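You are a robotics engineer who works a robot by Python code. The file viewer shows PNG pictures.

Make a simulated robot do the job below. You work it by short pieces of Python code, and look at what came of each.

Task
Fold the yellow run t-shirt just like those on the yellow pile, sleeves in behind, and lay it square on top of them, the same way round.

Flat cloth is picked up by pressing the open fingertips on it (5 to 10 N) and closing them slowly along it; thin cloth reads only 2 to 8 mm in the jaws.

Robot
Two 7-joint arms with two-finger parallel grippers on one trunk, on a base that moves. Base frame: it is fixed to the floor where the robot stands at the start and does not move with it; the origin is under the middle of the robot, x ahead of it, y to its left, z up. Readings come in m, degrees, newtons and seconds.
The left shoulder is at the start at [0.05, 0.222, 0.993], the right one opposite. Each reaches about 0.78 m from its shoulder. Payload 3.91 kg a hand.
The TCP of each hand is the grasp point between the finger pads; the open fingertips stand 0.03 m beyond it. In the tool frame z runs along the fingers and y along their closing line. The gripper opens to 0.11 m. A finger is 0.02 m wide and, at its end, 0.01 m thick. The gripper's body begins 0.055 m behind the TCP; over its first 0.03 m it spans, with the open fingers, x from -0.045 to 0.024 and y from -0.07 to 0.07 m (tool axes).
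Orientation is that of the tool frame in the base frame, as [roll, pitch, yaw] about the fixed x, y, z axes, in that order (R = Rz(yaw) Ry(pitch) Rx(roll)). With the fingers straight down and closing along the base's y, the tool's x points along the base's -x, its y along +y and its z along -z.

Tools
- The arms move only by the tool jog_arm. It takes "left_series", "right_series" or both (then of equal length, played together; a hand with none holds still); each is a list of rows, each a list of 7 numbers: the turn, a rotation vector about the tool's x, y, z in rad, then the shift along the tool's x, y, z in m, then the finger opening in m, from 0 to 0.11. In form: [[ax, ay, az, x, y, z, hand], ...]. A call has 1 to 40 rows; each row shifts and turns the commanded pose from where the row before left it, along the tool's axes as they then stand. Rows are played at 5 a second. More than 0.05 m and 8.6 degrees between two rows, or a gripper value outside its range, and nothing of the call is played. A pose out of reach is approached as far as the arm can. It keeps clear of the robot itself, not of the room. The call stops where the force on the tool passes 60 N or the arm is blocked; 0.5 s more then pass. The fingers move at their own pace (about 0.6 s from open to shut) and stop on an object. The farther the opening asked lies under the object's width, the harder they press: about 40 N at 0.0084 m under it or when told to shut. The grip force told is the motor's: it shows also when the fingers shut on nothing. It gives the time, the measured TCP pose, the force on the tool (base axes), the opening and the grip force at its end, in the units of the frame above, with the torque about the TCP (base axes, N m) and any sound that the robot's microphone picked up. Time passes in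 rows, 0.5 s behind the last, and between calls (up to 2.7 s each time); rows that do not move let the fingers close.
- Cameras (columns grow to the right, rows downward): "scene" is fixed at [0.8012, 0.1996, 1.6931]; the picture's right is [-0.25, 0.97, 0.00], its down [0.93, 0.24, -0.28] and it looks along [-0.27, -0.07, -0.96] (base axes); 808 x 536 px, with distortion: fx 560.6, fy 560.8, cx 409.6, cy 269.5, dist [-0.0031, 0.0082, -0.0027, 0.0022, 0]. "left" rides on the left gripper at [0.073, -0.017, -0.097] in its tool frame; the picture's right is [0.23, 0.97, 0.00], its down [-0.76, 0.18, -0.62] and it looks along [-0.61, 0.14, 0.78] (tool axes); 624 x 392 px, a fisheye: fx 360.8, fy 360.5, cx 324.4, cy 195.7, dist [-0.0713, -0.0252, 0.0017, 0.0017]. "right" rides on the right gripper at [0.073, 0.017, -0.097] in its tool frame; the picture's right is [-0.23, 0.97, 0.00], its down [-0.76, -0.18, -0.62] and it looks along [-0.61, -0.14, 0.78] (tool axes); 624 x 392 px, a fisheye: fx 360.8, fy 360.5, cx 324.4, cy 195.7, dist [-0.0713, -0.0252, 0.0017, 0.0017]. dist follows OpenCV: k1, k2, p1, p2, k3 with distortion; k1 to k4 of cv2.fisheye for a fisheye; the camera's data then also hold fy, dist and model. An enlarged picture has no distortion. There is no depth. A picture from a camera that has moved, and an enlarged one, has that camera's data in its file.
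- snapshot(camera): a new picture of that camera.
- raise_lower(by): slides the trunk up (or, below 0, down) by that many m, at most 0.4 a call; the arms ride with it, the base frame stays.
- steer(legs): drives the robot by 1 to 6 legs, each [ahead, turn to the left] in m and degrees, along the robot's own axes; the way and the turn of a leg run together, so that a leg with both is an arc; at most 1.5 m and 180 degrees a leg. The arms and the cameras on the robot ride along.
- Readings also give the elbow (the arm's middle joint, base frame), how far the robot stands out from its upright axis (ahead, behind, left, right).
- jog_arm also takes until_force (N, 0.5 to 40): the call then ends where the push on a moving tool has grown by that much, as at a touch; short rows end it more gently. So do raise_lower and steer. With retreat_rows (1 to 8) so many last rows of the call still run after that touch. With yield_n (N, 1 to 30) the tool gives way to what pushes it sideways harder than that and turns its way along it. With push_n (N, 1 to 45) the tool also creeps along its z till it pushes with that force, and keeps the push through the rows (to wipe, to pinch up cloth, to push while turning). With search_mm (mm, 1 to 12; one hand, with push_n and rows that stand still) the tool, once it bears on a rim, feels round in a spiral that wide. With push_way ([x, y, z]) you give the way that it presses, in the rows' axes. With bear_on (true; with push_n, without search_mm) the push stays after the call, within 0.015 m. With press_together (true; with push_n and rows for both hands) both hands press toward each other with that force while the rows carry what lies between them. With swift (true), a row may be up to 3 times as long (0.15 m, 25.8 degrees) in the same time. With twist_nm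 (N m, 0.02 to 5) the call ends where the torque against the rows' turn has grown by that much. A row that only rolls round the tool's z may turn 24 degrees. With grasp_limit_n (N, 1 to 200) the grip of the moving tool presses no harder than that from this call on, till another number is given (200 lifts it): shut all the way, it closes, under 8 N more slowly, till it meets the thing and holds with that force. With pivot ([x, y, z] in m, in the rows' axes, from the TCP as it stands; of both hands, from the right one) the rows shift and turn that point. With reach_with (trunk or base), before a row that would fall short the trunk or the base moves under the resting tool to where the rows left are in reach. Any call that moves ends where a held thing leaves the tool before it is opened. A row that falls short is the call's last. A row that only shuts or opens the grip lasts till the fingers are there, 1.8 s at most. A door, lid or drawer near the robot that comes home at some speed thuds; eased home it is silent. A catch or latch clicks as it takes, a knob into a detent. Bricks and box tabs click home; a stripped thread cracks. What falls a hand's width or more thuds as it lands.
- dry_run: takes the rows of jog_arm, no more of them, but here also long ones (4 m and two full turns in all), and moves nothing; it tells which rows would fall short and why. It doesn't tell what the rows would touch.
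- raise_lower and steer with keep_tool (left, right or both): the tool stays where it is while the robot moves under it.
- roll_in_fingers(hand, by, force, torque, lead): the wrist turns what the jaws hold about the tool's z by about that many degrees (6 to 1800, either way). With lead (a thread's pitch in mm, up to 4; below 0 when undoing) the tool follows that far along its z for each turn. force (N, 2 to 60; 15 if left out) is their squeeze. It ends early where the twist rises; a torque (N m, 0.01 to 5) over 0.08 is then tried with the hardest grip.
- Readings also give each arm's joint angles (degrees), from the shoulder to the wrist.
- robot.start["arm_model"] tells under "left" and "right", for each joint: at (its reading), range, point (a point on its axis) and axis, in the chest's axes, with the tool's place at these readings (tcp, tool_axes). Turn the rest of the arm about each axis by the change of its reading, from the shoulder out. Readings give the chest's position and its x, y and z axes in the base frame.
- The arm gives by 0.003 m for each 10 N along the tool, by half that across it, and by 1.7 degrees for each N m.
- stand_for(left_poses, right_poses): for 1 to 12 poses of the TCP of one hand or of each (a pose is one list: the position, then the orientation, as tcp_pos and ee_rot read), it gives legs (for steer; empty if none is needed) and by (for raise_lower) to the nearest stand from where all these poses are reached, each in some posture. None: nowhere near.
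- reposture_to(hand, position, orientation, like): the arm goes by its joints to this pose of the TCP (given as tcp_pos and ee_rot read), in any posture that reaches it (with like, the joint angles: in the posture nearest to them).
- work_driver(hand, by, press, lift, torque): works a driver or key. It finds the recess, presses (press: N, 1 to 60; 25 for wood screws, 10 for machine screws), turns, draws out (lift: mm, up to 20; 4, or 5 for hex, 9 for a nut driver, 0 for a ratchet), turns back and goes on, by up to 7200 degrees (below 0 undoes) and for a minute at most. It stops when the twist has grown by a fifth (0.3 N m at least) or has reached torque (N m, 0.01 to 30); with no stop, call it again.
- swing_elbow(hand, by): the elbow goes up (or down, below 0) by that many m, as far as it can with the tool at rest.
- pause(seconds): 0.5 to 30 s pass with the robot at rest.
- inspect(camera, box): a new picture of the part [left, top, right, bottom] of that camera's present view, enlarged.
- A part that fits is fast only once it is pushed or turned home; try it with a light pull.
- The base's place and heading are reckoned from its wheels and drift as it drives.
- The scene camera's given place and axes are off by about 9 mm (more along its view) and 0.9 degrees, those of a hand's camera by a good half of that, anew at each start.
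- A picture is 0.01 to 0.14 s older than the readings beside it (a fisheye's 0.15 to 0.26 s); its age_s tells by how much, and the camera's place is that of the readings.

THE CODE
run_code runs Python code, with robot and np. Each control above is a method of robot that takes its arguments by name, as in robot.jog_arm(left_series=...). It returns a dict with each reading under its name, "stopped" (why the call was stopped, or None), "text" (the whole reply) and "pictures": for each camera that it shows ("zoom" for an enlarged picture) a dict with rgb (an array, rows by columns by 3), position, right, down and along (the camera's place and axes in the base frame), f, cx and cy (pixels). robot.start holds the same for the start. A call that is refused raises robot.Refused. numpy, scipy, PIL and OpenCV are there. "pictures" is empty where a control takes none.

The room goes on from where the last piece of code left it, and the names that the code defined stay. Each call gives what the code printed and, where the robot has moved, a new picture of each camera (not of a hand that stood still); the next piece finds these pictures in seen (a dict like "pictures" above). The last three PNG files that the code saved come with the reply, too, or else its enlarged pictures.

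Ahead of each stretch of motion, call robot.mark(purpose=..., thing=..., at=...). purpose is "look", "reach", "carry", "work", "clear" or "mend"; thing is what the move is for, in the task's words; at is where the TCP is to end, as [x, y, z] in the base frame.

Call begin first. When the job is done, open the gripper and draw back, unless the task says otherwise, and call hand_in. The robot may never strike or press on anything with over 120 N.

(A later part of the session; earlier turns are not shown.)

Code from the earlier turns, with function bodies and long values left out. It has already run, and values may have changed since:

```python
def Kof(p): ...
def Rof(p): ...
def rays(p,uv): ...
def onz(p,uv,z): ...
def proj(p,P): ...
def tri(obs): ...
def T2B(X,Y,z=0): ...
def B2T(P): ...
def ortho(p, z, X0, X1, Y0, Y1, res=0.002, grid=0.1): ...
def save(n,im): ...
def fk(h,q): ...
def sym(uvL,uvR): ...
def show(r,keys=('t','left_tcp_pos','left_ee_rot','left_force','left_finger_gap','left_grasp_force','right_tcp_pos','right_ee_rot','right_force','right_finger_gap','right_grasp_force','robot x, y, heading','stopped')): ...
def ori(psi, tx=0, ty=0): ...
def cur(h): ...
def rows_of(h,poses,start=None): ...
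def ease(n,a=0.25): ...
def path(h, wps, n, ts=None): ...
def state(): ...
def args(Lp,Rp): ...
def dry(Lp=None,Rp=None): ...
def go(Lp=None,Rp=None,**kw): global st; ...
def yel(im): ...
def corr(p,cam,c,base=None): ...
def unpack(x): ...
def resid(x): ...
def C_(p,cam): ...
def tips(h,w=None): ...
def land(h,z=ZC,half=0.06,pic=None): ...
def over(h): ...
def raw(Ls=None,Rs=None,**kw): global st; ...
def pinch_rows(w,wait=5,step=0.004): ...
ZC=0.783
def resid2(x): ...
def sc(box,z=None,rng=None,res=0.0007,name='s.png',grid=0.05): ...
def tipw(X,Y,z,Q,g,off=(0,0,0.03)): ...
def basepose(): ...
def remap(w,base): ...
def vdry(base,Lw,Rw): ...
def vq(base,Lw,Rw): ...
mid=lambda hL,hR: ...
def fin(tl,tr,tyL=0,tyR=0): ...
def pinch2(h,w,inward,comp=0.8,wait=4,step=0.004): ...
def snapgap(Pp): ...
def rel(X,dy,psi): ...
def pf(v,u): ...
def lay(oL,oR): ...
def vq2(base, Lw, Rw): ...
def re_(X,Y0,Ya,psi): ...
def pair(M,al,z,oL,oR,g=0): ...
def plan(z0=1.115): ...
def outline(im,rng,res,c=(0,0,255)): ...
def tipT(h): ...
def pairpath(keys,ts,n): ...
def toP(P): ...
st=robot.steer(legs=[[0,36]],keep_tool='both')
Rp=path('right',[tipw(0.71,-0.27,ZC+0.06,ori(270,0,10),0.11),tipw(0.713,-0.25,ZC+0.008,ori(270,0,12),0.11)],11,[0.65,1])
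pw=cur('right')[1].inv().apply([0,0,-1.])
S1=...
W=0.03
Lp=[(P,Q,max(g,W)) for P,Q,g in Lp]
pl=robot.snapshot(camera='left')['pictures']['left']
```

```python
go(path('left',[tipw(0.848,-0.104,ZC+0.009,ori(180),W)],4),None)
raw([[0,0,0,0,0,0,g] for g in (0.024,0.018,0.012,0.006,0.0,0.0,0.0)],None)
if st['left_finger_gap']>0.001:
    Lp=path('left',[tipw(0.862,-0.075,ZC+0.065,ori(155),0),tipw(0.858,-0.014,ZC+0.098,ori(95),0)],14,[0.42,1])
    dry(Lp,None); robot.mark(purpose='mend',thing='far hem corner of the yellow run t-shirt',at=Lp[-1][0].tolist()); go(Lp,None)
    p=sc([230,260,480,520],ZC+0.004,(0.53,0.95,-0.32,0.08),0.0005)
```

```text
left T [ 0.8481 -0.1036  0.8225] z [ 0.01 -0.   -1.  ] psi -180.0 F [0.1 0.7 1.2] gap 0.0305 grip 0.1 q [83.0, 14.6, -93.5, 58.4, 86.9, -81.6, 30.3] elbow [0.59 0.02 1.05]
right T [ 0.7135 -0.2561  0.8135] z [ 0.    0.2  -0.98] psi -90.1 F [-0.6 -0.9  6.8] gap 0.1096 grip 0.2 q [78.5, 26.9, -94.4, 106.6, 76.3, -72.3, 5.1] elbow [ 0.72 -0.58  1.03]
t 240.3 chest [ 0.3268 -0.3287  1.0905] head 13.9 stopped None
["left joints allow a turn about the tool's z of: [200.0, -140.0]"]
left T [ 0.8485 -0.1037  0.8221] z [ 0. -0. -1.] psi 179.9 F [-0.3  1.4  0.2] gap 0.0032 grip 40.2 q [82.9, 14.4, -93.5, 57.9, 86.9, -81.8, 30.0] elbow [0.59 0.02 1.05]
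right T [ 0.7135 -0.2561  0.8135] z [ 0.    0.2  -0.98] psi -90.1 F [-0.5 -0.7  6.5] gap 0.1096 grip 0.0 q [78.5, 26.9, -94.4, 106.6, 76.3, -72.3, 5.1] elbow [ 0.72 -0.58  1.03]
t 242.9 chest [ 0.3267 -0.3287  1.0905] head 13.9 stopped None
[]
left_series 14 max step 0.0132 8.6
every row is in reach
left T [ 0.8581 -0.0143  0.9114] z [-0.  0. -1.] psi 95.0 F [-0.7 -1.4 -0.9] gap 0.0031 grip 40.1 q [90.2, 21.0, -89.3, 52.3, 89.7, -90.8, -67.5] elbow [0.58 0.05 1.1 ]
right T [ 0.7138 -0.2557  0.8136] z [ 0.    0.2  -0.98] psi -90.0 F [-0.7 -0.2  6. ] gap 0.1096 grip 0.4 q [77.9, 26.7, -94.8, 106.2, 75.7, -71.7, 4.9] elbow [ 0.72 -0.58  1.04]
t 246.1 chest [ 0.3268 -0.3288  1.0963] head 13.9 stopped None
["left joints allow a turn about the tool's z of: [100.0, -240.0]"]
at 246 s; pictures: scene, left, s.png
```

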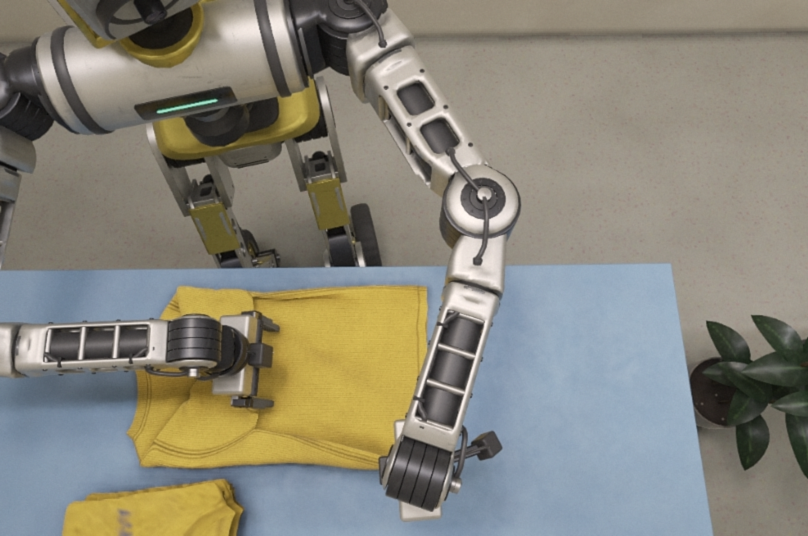

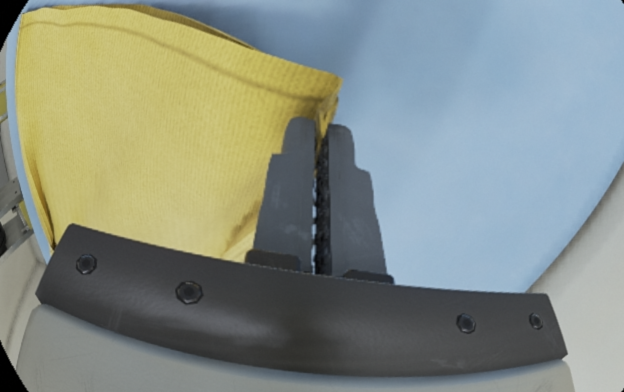

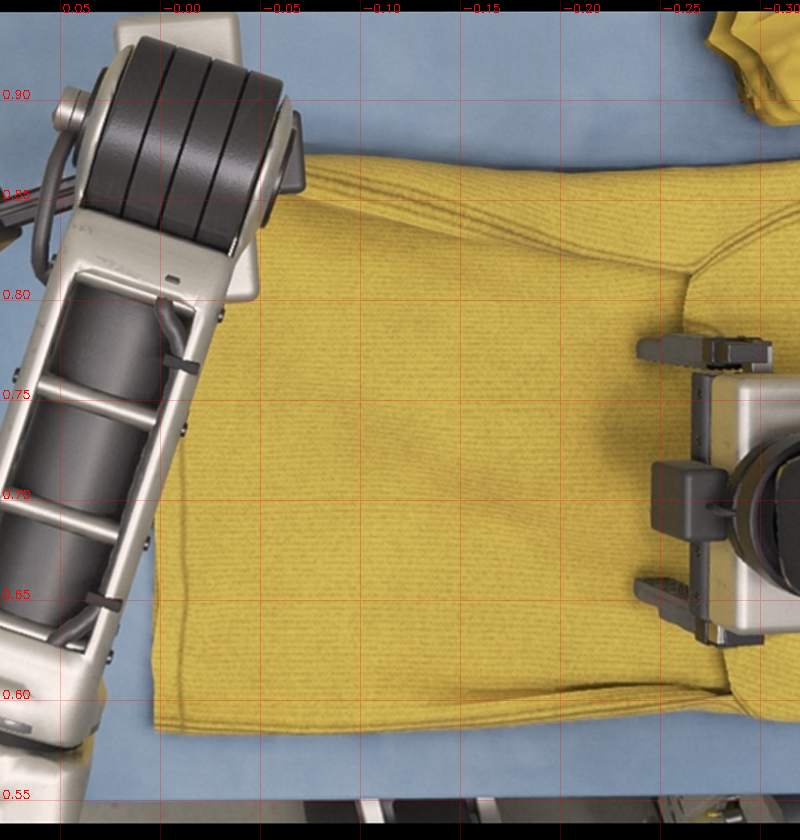

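```python
Lp=path('left',[tipw(0.835,-0.014,ZC+0.055,ori(90,20),0),tipw(0.799,-0.014,ZC+0.014,ori(90,38),0)],9,[0.5,1])
dry(Lp,None); go(Lp,None)
p=sc([100,260,480,520],ZC+0.004,(0.53,0.95,-0.52,0.08),0.0006)
```

```text
left_series 9 max step 0.0165 5.3
every row is in reach
left T [ 0.7798 -0.0141  0.8206] z [ 0.62 -0.   -0.79] psi 90.1 F [0.1 2.  0. ] gap 0.0031 grip 40.1 q [75.4, 53.6, -95.8, 109.1, 42.9, -51.9, -31.1] elbow [0.45 0.16 1.04]
right T [ 0.7138 -0.256   0.8136] z [ 0.    0.2  -0.98] psi -90.1 F [-0.7  1.2  6.5] gap 0.1096 grip 0.3 q [78.2, 27.0, -94.4, 106.6, 76.0, -72.0, 4.9] elbow [ 0.72 -0.58  1.03]
t 248.7 chest [ 0.3268 -0.3286  1.0925] head 13.9 stopped None
["left joints allow a turn about the tool's z of: [170.0, -280.0]"]
at 249 s; pictures: scene, left, s.png
```

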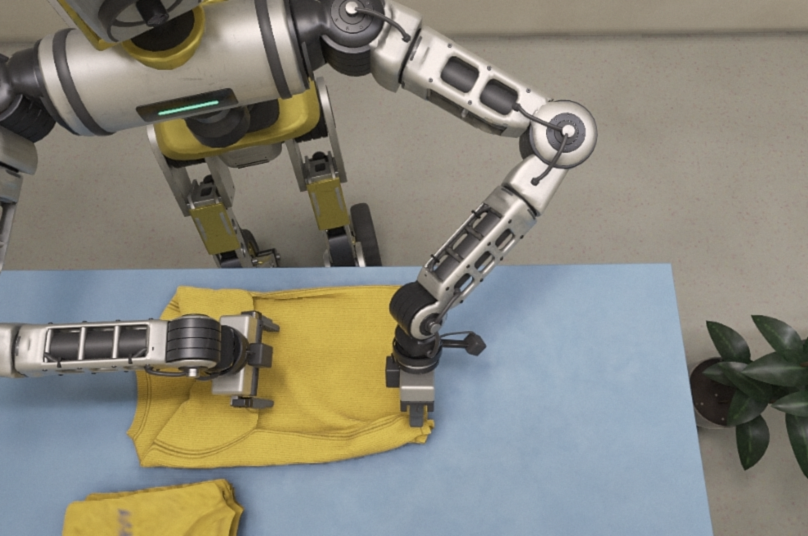

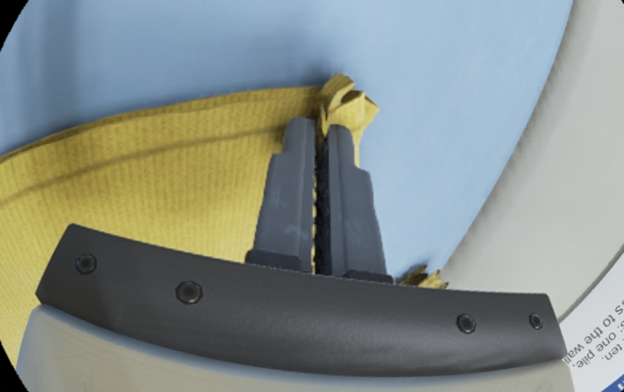

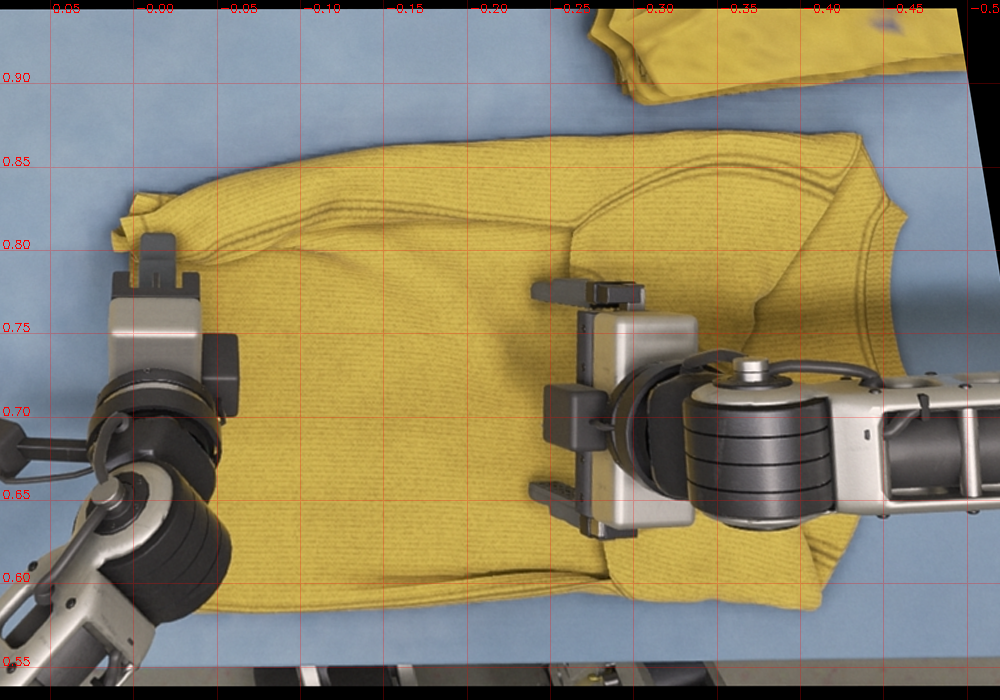

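```python
save('a.png',robot.inspect(camera='left',box=[260,40,420,170])['pictures']['zoom']['rgb'])
save('b.png',robot.inspect(camera='scene',box=[330,395,450,475])['pictures']['zoom']['rgb'])
save('c.png',robot.inspect(camera='right',box=[100,100,400,280])['pictures']['zoom']['rgb'])
```

```text
at 249 s; pictures: a.png, b.png, c.png
```

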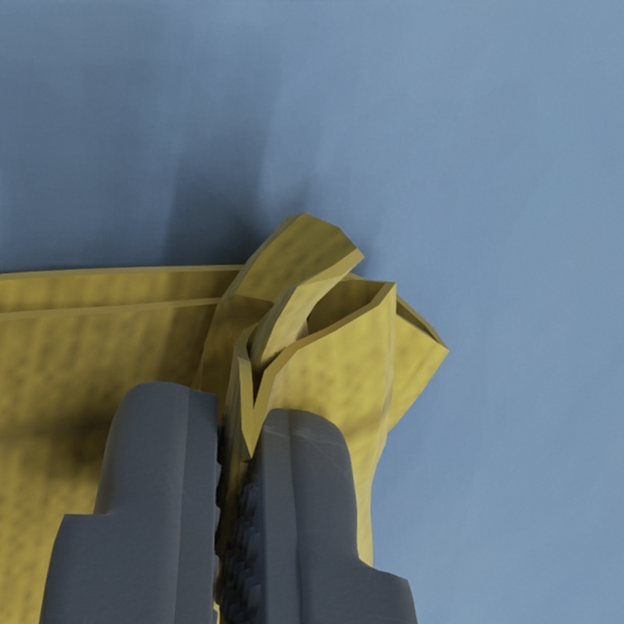

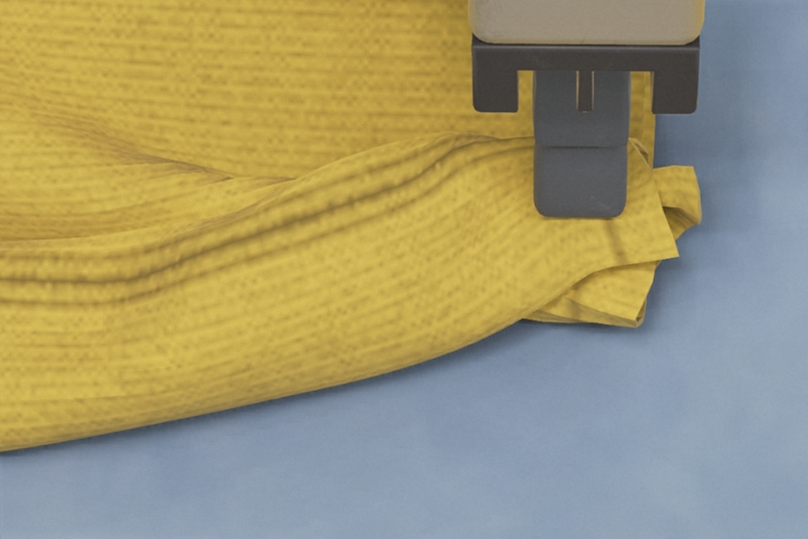

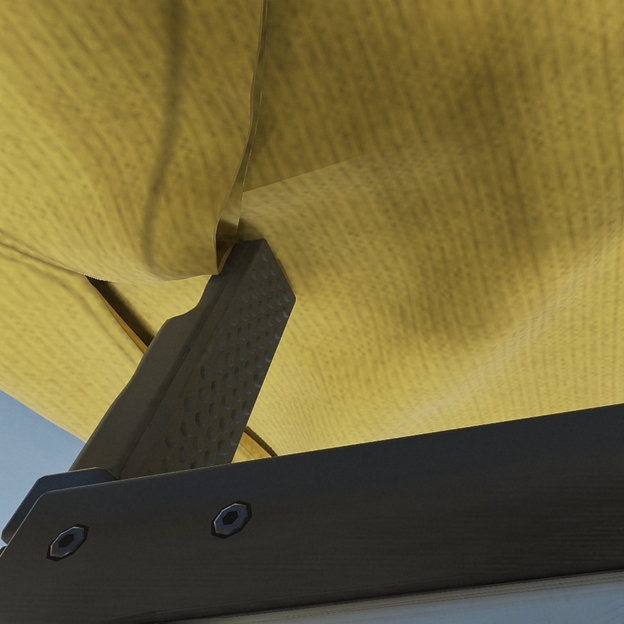

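```python
Lw=[tipw(0.86,-0.016,ZC+0.04,ori(90,18),0),tipw(0.922,-0.02,ZC+0.022,ori(90,8),0),tipw(0.895,-0.018,ZC+0.05,ori(90,12),0),tipw(0.858,-0.016,ZC+0.064,ori(90,20),0),tipw(0.825,-0.015,ZC+0.042,ori(90,30),0),tipw(0.796,-0.014,ZC+0.014,ori(90,38),0)]
Lp=path('left',Lw,22,[0.2,0.4,0.56,0.7,0.85,1])
t_=robot.dry_run(**args(Lp,None))['text']; print(t_)
if 'every row' in t_:
    go(Lp,None)
    p=sc([100,260,480,520],ZC+0.004,(0.53,0.95,-0.52,0.08),0.0006)
    save('a.png',robot.inspect(camera='left',box=[260,40,460,170])['pictures']['zoom']['rgb'])
```

```text
every row is in reach
left T [ 0.7779 -0.0146  0.8204] z [ 0.61 -0.   -0.79] psi 90.1 F [0.3 2.2 0.6] gap 0.0029 grip 40.3 q [76.9, 53.5, -97.7, 109.3, 43.3, -51.6, -30.4] elbow [0.45 0.17 1.05]
right T [ 0.7141 -0.2561  0.8136] z [ 0.    0.2  -0.98] psi -90.1 F [0.7 1.7 6.7] gap 0.1096 grip 0.0 q [78.2, 27.0, -94.5, 106.5, 76.0, -71.9, 4.9] elbow [ 0.72 -0.58  1.03]
t 253.6 chest [ 0.3268 -0.3286  1.0932] head 13.9 stopped None
["left joints allow a turn about the tool's z of: [170.0, -280.0]"]
at 254 s; pictures: scene, s.png, a.png
```

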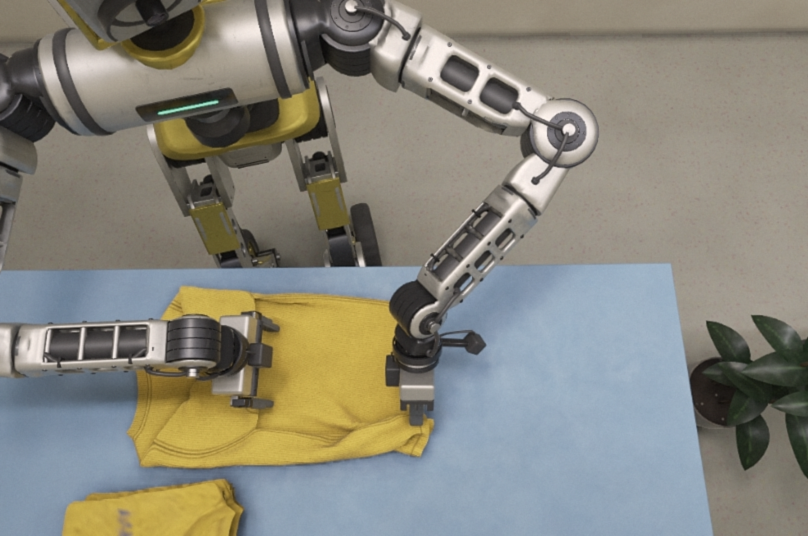

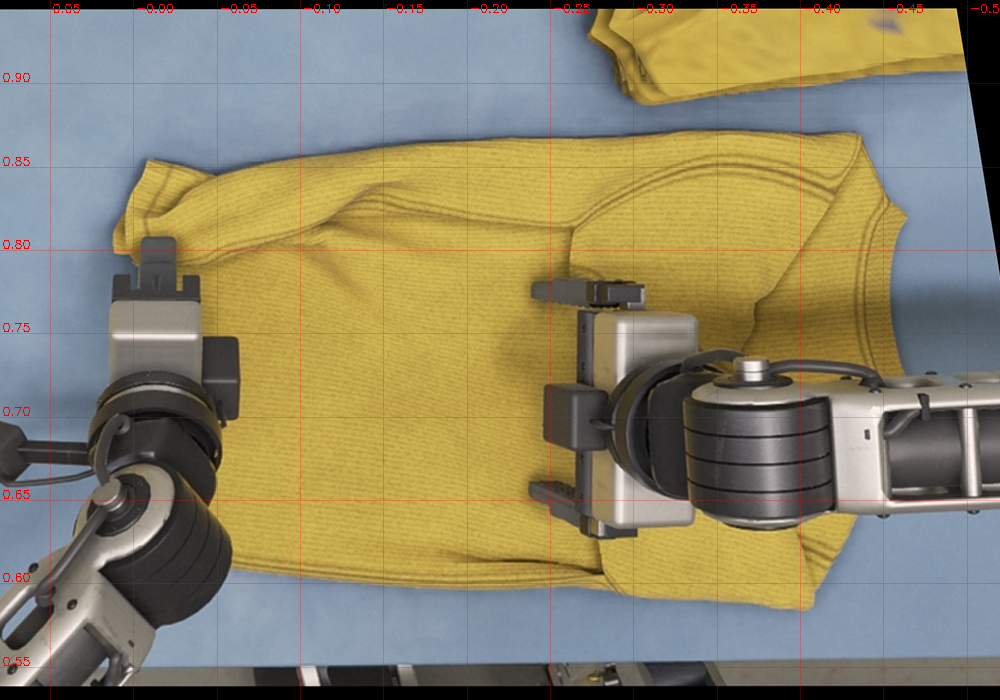

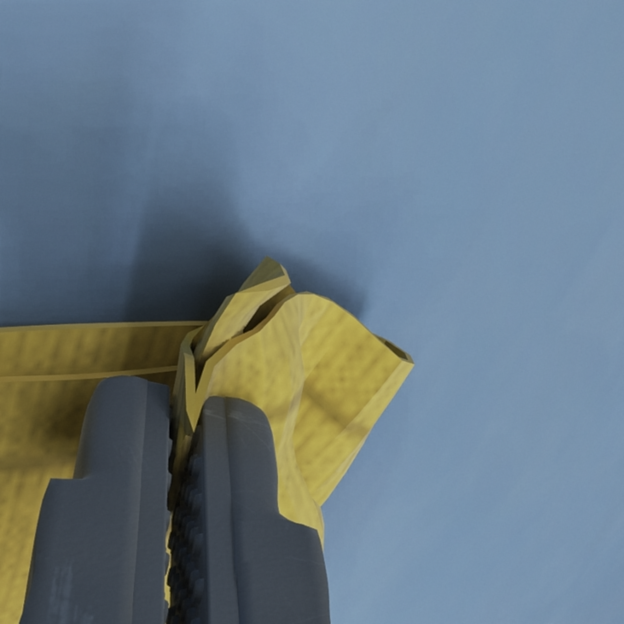

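```python
save('b.png',robot.inspect(camera='scene',box=[290,385,440,485])['pictures']['zoom']['rgb'])
save('c.png',robot.inspect(camera='scene',box=[320,405,400,465])['pictures']['zoom']['rgb'])
save('a.png',robot.snapshot(camera='left')['pictures']['left']['rgb'])
```

```text
at 254 s; pictures: b.png, c.png, a.png
```

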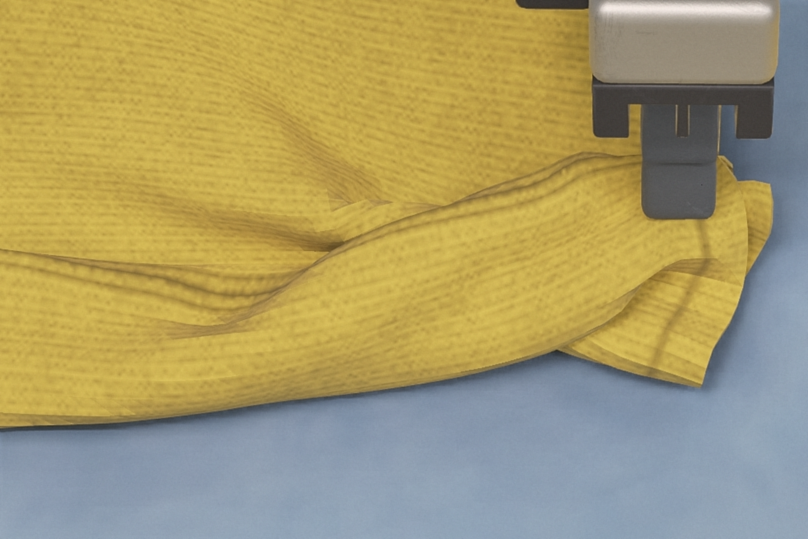

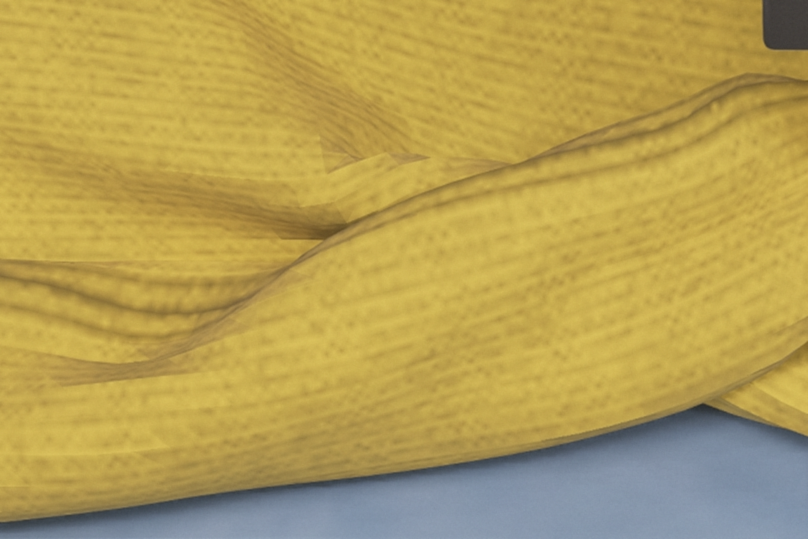

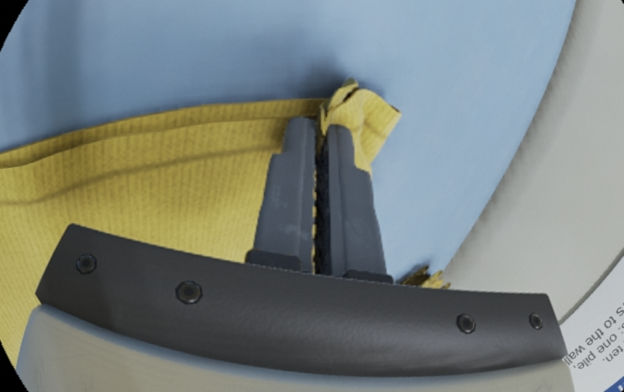

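```python
Lp=path('left',[tipw(0.78,-0.013,ZC+0.02,ori(90,38),0),tipw(0.758,-0.012,ZC+0.013,ori(90,38),0)],6,[0.5,1])
go(Lp,None)
save('b.png',robot.inspect(camera='scene',box=[290,355,460,485])['pictures']['zoom']['rgb'])
p=sc([100,260,480,520],ZC+0.004,(0.53,0.95,-0.52,0.08),0.0006)
```

```text
left T [ 0.7401 -0.0113  0.8192] z [ 0.62 -0.   -0.79] psi 89.7 F [ 1.2  1.3 -0.3] gap 0.0029 grip 40.4 q [75.0, 59.8, -97.9, 117.5, 39.0, -52.2, -27.9] elbow [0.42 0.18 1.05]
right T [ 0.7141 -0.2561  0.8136] z [ 0.    0.2  -0.98] psi -90.1 F [0.3 1.6 6.9] gap 0.1096 grip 0.0 q [78.2, 27.0, -94.5, 106.5, 76.0, -71.9, 4.9] elbow [ 0.72 -0.58  1.03]
t 255.6 chest [ 0.3269 -0.3286  1.0932] head 13.9 stopped None
["left joints allow a turn about the tool's z of: [170.0, -270.0]"]
at 256 s; pictures: scene, left, b.png, s.png
```

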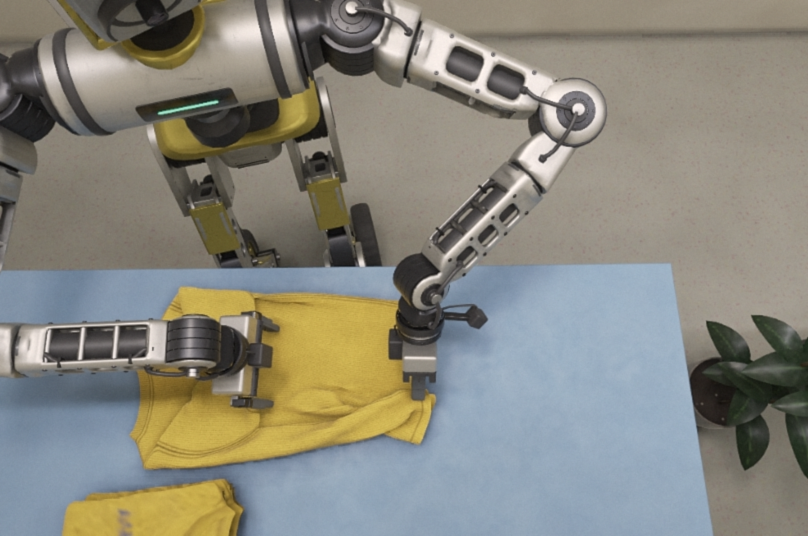

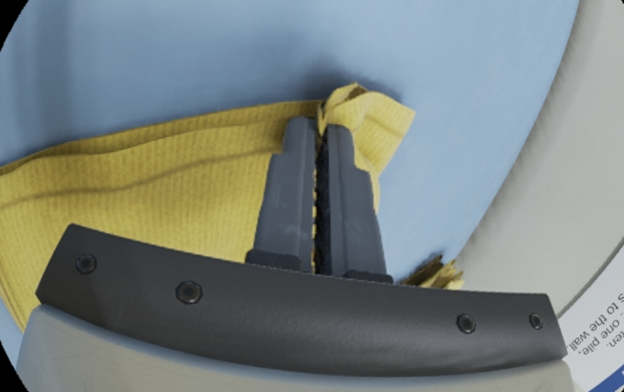

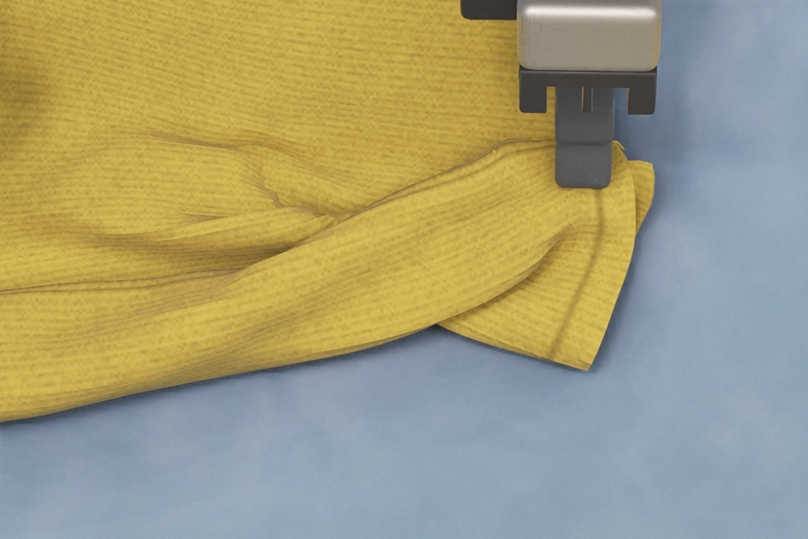

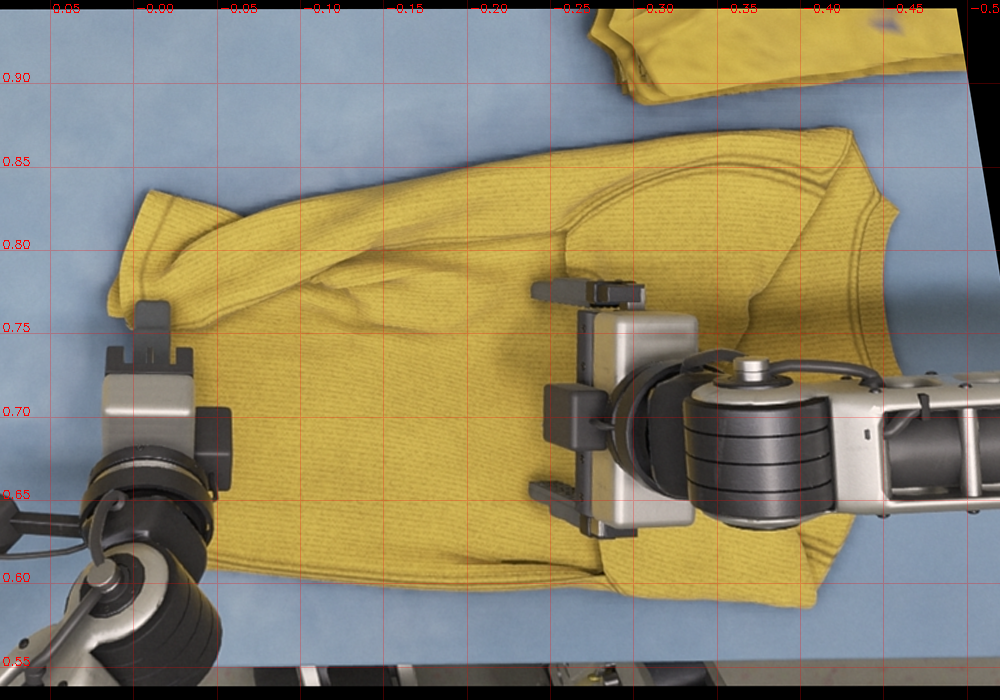

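```python
Lp=path('left',[tipw(0.80,-0.018,ZC+0.075,ori(90,22),0),tipw(0.87,-0.03,ZC+0.085,ori(90,5),0)],10,[0.5,1])
go(Lp,None)
save('b.png',robot.inspect(camera='scene',box=[250,355,440,485])['pictures']['zoom']['rgb'])
```

```text
left T [ 0.8667 -0.0305  0.8988] z [ 0.09  0.   -1.  ] psi 90.1 F [-0.5 -0.7  0.5] gap 0.0029 grip 40.3 q [90.5, 21.9, -92.3, 57.7, 89.4, -83.8, -67.9] elbow [0.58 0.06 1.1 ]
right T [ 0.714  -0.256   0.8136] z [ 0.    0.2  -0.98] psi -90.1 F [0.9 1.4 6.7] gap 0.1096 grip 0.0 q [78.2, 26.9, -94.4, 106.5, 76.0, -71.9, 4.9] elbow [ 0.72 -0.58  1.03]
t 258.0 chest [ 0.3268 -0.3286  1.0931] head 13.9 stopped None
["left joints allow a turn about the tool's z of: [100.0, -240.0]"]
at 258 s; pictures: scene, left, b.png
```

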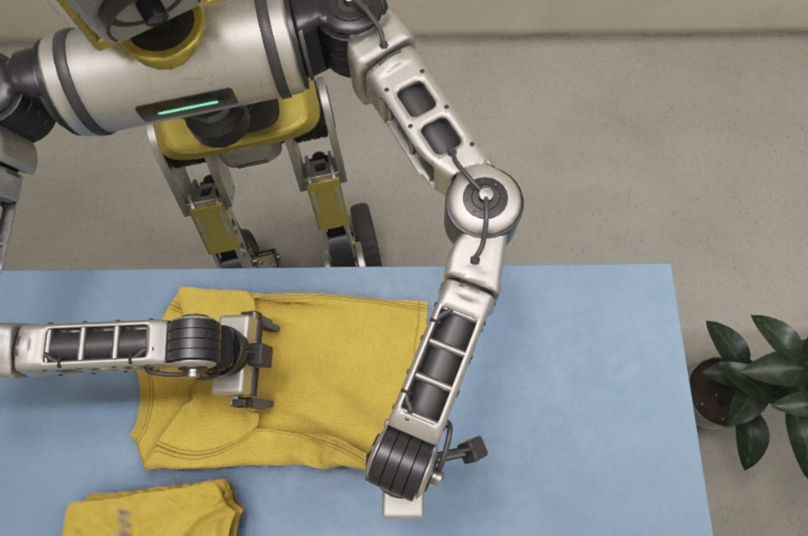

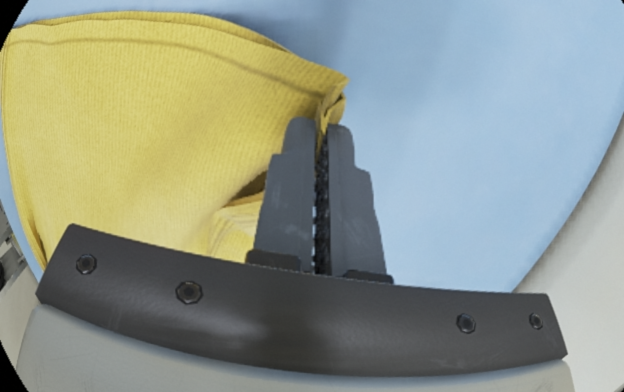

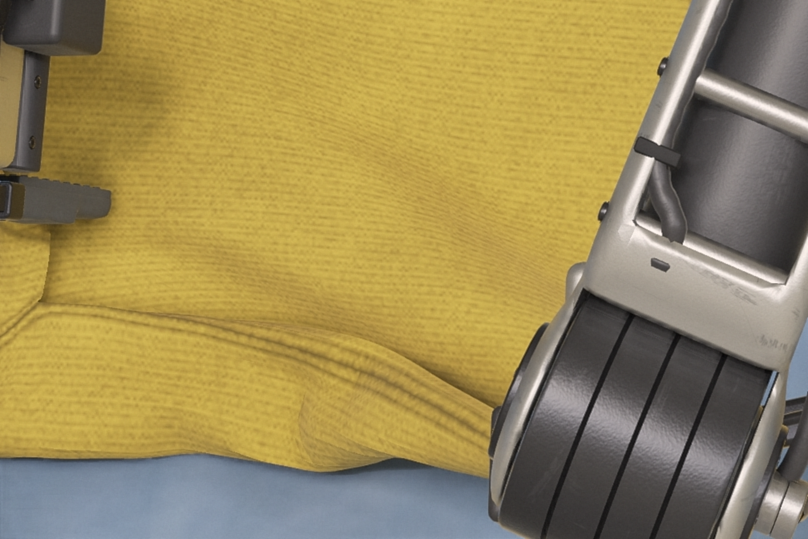

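```python
pl=C_(seen['left'],'left')
for Yp in (0.005,-0.008,-0.018):
    d=rays(pl,[(4,24),(100,12),(200,14),(240,30),(280,50),(320,66),(347,77)]); o=B2T(pl['position']); dT=B2T(d)
    t=(Yp-o[1])/dT[:,1]; print(Yp,(o+dT*t[:,None])[:,[0,2]].round(3).tolist())
print(B2T(onz(C_(seen['scene'],'scene'),[(428,302),(255,292),(181,287),(132,434),(146,468),(257,430)],ZC)))
save('a.png',robot.inspect(camera='left',box=[150,0,400,260])['pictures']['zoom']['rgb'])
```

```text
0.005 [[0.574, 0.756], [0.745, 0.814], [0.811, 0.826], [0.834, 0.854], [0.851, 0.877], [0.864, 0.888], [0.872, 0.894]]
-0.008 [[0.471, 0.665], [0.706, 0.744], [0.797, 0.761], [0.829, 0.8], [0.853, 0.831], [0.871, 0.847], [0.881, 0.855]]
-0.018 [[0.391, 0.594], [0.676, 0.691], [0.786, 0.712], [0.826, 0.758], [0.854, 0.796], [0.876, 0.815], [0.889, 0.825]]
[[ 0.6105  0.0059  0.783 ]
 [ 0.5939 -0.2826  0.783 ]
 [ 0.5856 -0.4075  0.783 ]
 [ 0.8223 -0.4569  0.783 ]
 [ 0.8722 -0.4284  0.783 ]
 [ 0.8155 -0.2623  0.783 ]]
at 258 s; pictures: a.png
```

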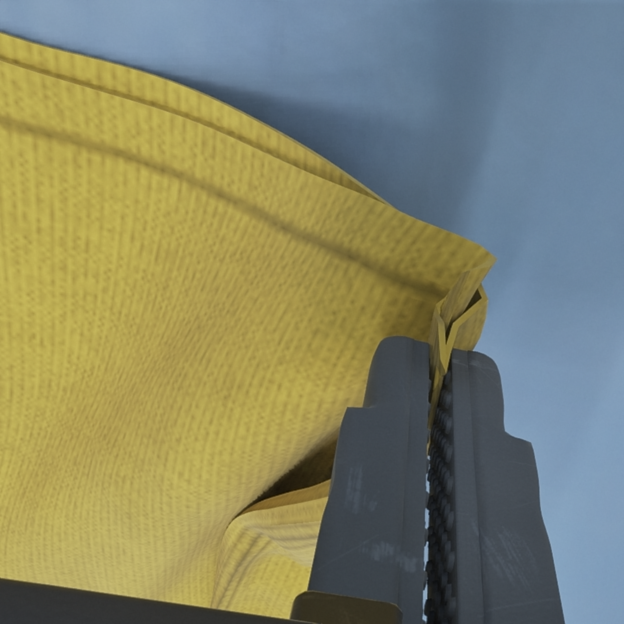

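```python
Lw=[tipw(0.91,-0.02,ZC+0.03,ori(90,5),0),tipw(0.888,-0.012,ZC+0.05,ori(90,12),0),tipw(0.866,-0.006,ZC+0.056,ori(90,20),0),tipw(0.842,-0.002,ZC+0.036,ori(90,30),0),tipw(0.822,0.0,ZC+0.013,ori(90,38),0)]
Lp=path('left',Lw,17,[0.35,0.52,0.66,0.83,1])
go(Lp,None)
p=sc([100,260,480,520],ZC+0.004,(0.53,0.95,-0.52,0.08),0.0006)
```

```text
left T [0.8038 0.0002 0.8201] z [ 0.61 -0.   -0.79] psi 89.8 F [0.  0.9 0.2] gap 0.0029 grip 39.8 q [79.5, 51.1, -99.7, 102.2, 47.9, -47.7, -34.9] elbow [0.46 0.16 1.05]
right T [ 0.7141 -0.256   0.8136] z [ 0.    0.2  -0.98] psi -90.1 F [0.5 1.5 6.8] gap 0.1096 grip 0.0 q [78.2, 27.0, -94.4, 106.5, 76.0, -71.9, 4.9] elbow [ 0.72 -0.58  1.03]
t 262.1 chest [ 0.3268 -0.3286  1.0931] head 13.9 stopped None
["left joints allow a turn about the tool's z of: [170.0, -280.0]"]
at 262 s; pictures: scene, left, s.png
```

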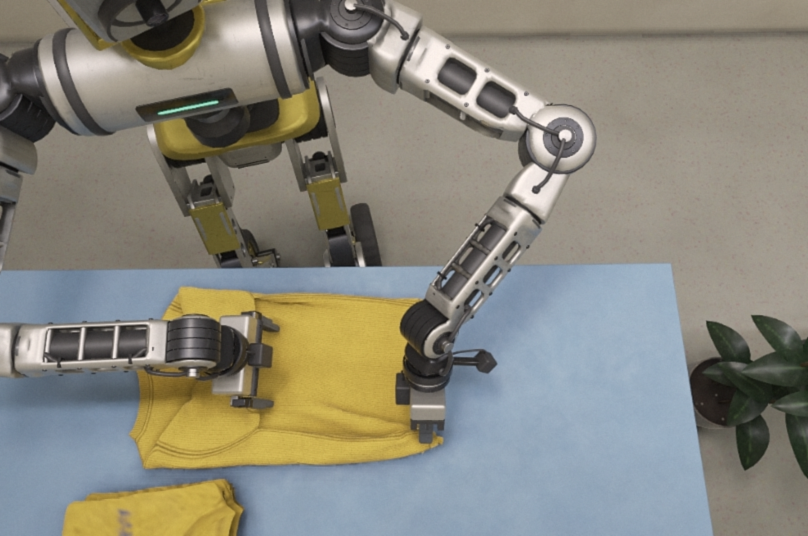

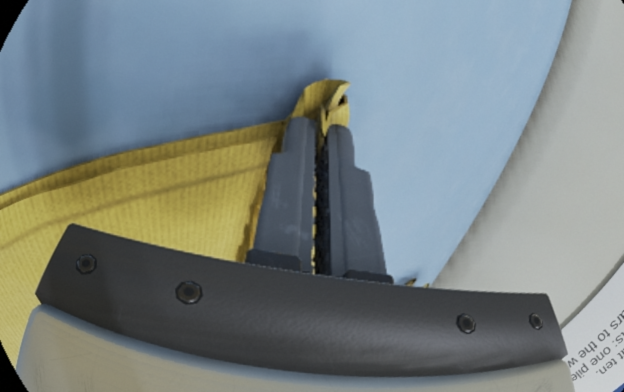

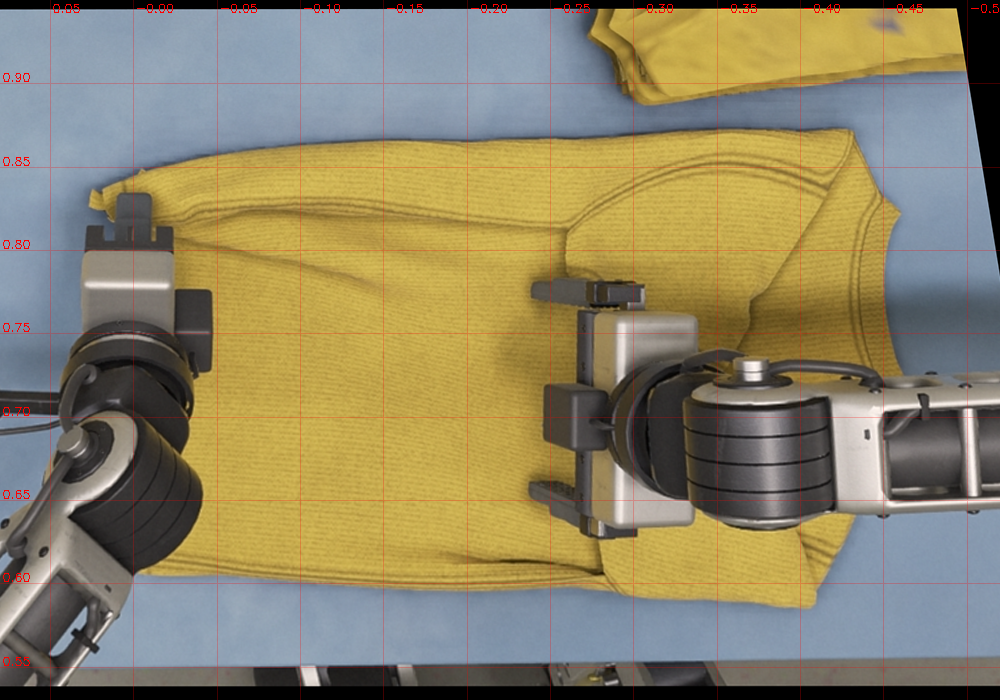

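```python
W=0.03
Rp=path('right',[tipw(0.713,-0.245,ZC+0.04,ori(270,0,10),0.11),tipw(0.745,-0.335,ZC+0.05,ori(242),W)],11,[0.35,1])
robot.mark(purpose='mend',thing='far sleeve of the yellow run t-shirt',at=Rp[-1][0].tolist())
go(None,Rp)
pr=robot.snapshot(camera='right')['pictures']['right']
save('l.png',land('right',ZC+0.004,0.1,pic=pr))
p=sc([100,260,480,520],ZC+0.004,(0.53,0.95,-0.52,0.08),0.0006)
```

```text
left T [0.804  0.0005 0.8194] z [ 0.61 -0.   -0.79] psi 89.8 F [-0.2  0.8  0.5] gap 0.0029 grip 40.2 q [79.1, 51.0, -99.8, 101.9, 47.5, -47.4, -34.8] elbow [0.46 0.16 1.05]
right T [ 0.7448 -0.3361  0.8605] z [-0.  0. -1.] psi -117.9 F [-0.7  1.9 -1.6] gap 0.0305 grip 0.0 q [84.5, 35.3, -92.2, 108.5, 84.1, -86.2, 25.3] elbow [ 0.71 -0.62  1.07]
t 264.7 chest [ 0.327  -0.3287  1.0958] head 13.9 stopped None
["right joints allow a turn about the tool's z of: [150.0, -190.0]"]
at 265 s; pictures: scene, right, l.png, s.png
```

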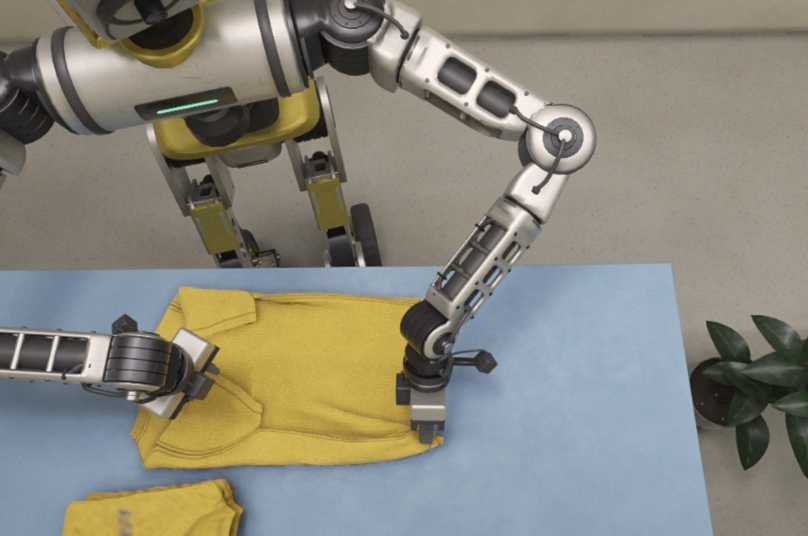

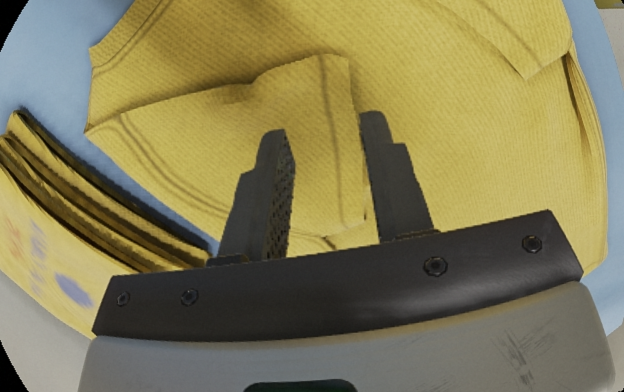

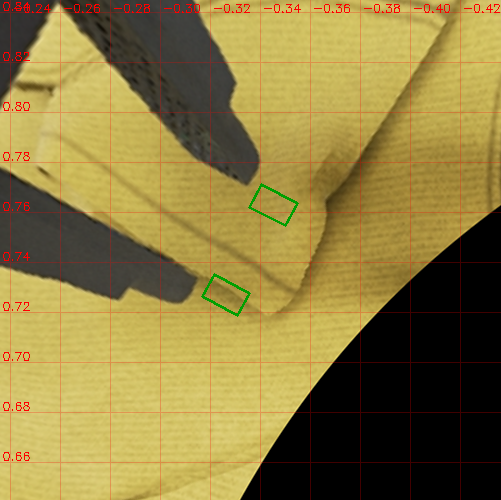

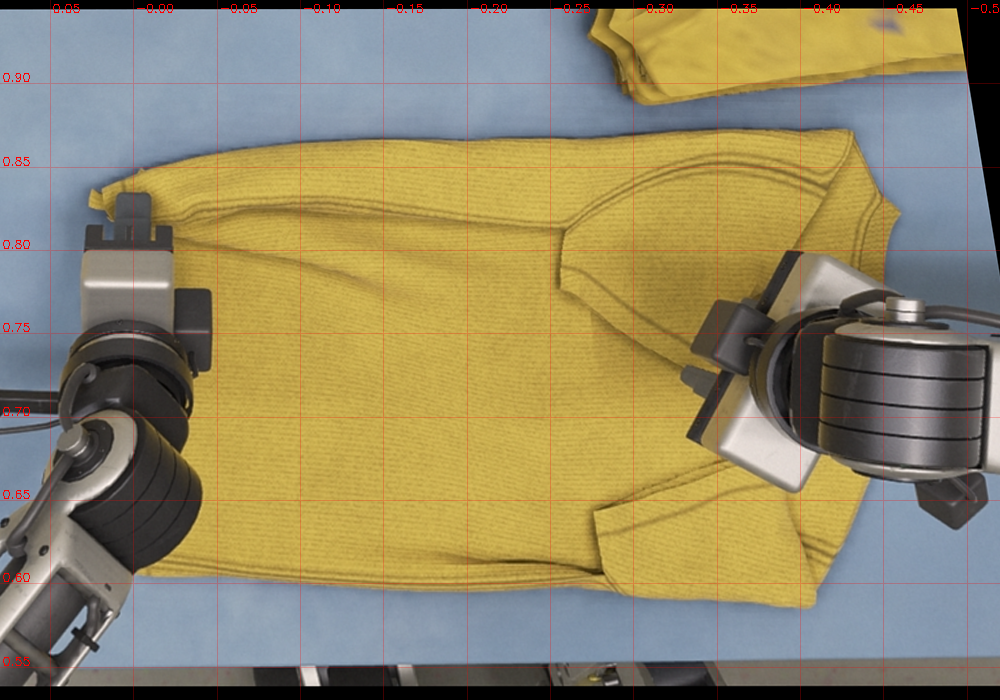

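```python
go(None,path('right',[tipw(0.764,-0.326,ZC+0.005,ori(238),W)],6))
raw(None,pinch2('right',W,(0.845,-0.535)),push_n=6)
t0_=tipT('right')
Rp=path('right',[tipw(t0_[0]-0.012,t0_[1]-0.003,ZC+0.03,ori(238),0),tipw(t0_[0]-0.047,t0_[1]-0.012,ZC+0.016,ori(240),0)],9,[0.45,1])
Lp=path('left',[tipw(0.818,0.0,ZC+0.016,ori(90,38),0),tipw(0.806,0.0,ZC+0.013,ori(90,38),0)],9,[0.45,1])
robot.mark(purpose='mend',thing='far sleeve of the yellow run t-shirt',at=Rp[-1][0].tolist())
go(Lp,Rp)
p=sc([100,260,480,520],ZC+0.004,(0.53,0.95,-0.52,0.08),0.0006)
```

```text
left T [0.8041 0.0006 0.8194] z [ 0.61 -0.   -0.79] psi 89.8 F [-0.2  0.8  0.5] gap 0.0029 grip 40.0 q [79.1, 51.0, -99.8, 101.9, 47.5, -47.4, -34.8] elbow [0.46 0.16 1.05]
right T [ 0.7639 -0.3253  0.8175] z [-0. -0. -1.] psi -122.1 F [-1.3 -0.4  0. ] gap 0.0305 grip 0.1 q [80.0, 31.9, -94.1, 100.7, 80.1, -82.6, 25.8] elbow [ 0.71 -0.61  1.05]
t 266.2 chest [ 0.3272 -0.3285  1.0959] head 13.9 stopped None
["right joints allow a turn about the tool's z of: [150.0, -200.0]"]
left T [0.8036 0.0006 0.8198] z [ 0.61 -0.   -0.79] psi 89.8 F [0.  0.9 0.4] gap 0.0029 grip 39.9 q [79.1, 51.0, -99.8, 102.0, 47.5, -47.5, -34.7] elbow [0.46 0.16 1.05]
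right T [ 0.7719 -0.3301  0.8147] z [ 0.  0. -1.] psi -122.1 F [-2.6  2.9  5.5] gap 0.0035 grip 39.9 q [79.6, 32.7, -94.0, 99.7, 79.7, -81.9, 24.1] elbow [ 0.71 -0.61  1.05]
t 269.3 chest [ 0.3267 -0.3285  1.0959] head 13.9 stopped None
[]
left T [ 0.7876 -0.0001  0.8193] z [ 0.62 -0.   -0.79] psi 89.8 F [0.6 0.  1.4] gap 0.0029 grip 40.4 q [78.2, 53.6, -99.6, 106.1, 44.8, -48.1, -32.6] elbow [0.45 0.17 1.05]
right T [ 0.7255 -0.3426  0.8255] z [-0.   -0.01 -1.  ] psi -120.3 F [0.2 3.3 1.4] gap 0.0035 grip 40.4 q [79.7, 36.2, -93.7, 111.7, 78.7, -84.4, 30.6] elbow [ 0.71 -0.63  1.05]
t 271.6 chest [ 0.3271 -0.3286  1.0959] head 13.9 stopped None
["left joints allow a turn about the tool's z of: [170.0, -280.0]", "right joints allow a turn about the tool's z of: [140.0, -200.0]"]
at 272 s; pictures: scene, right, left, s.png
```

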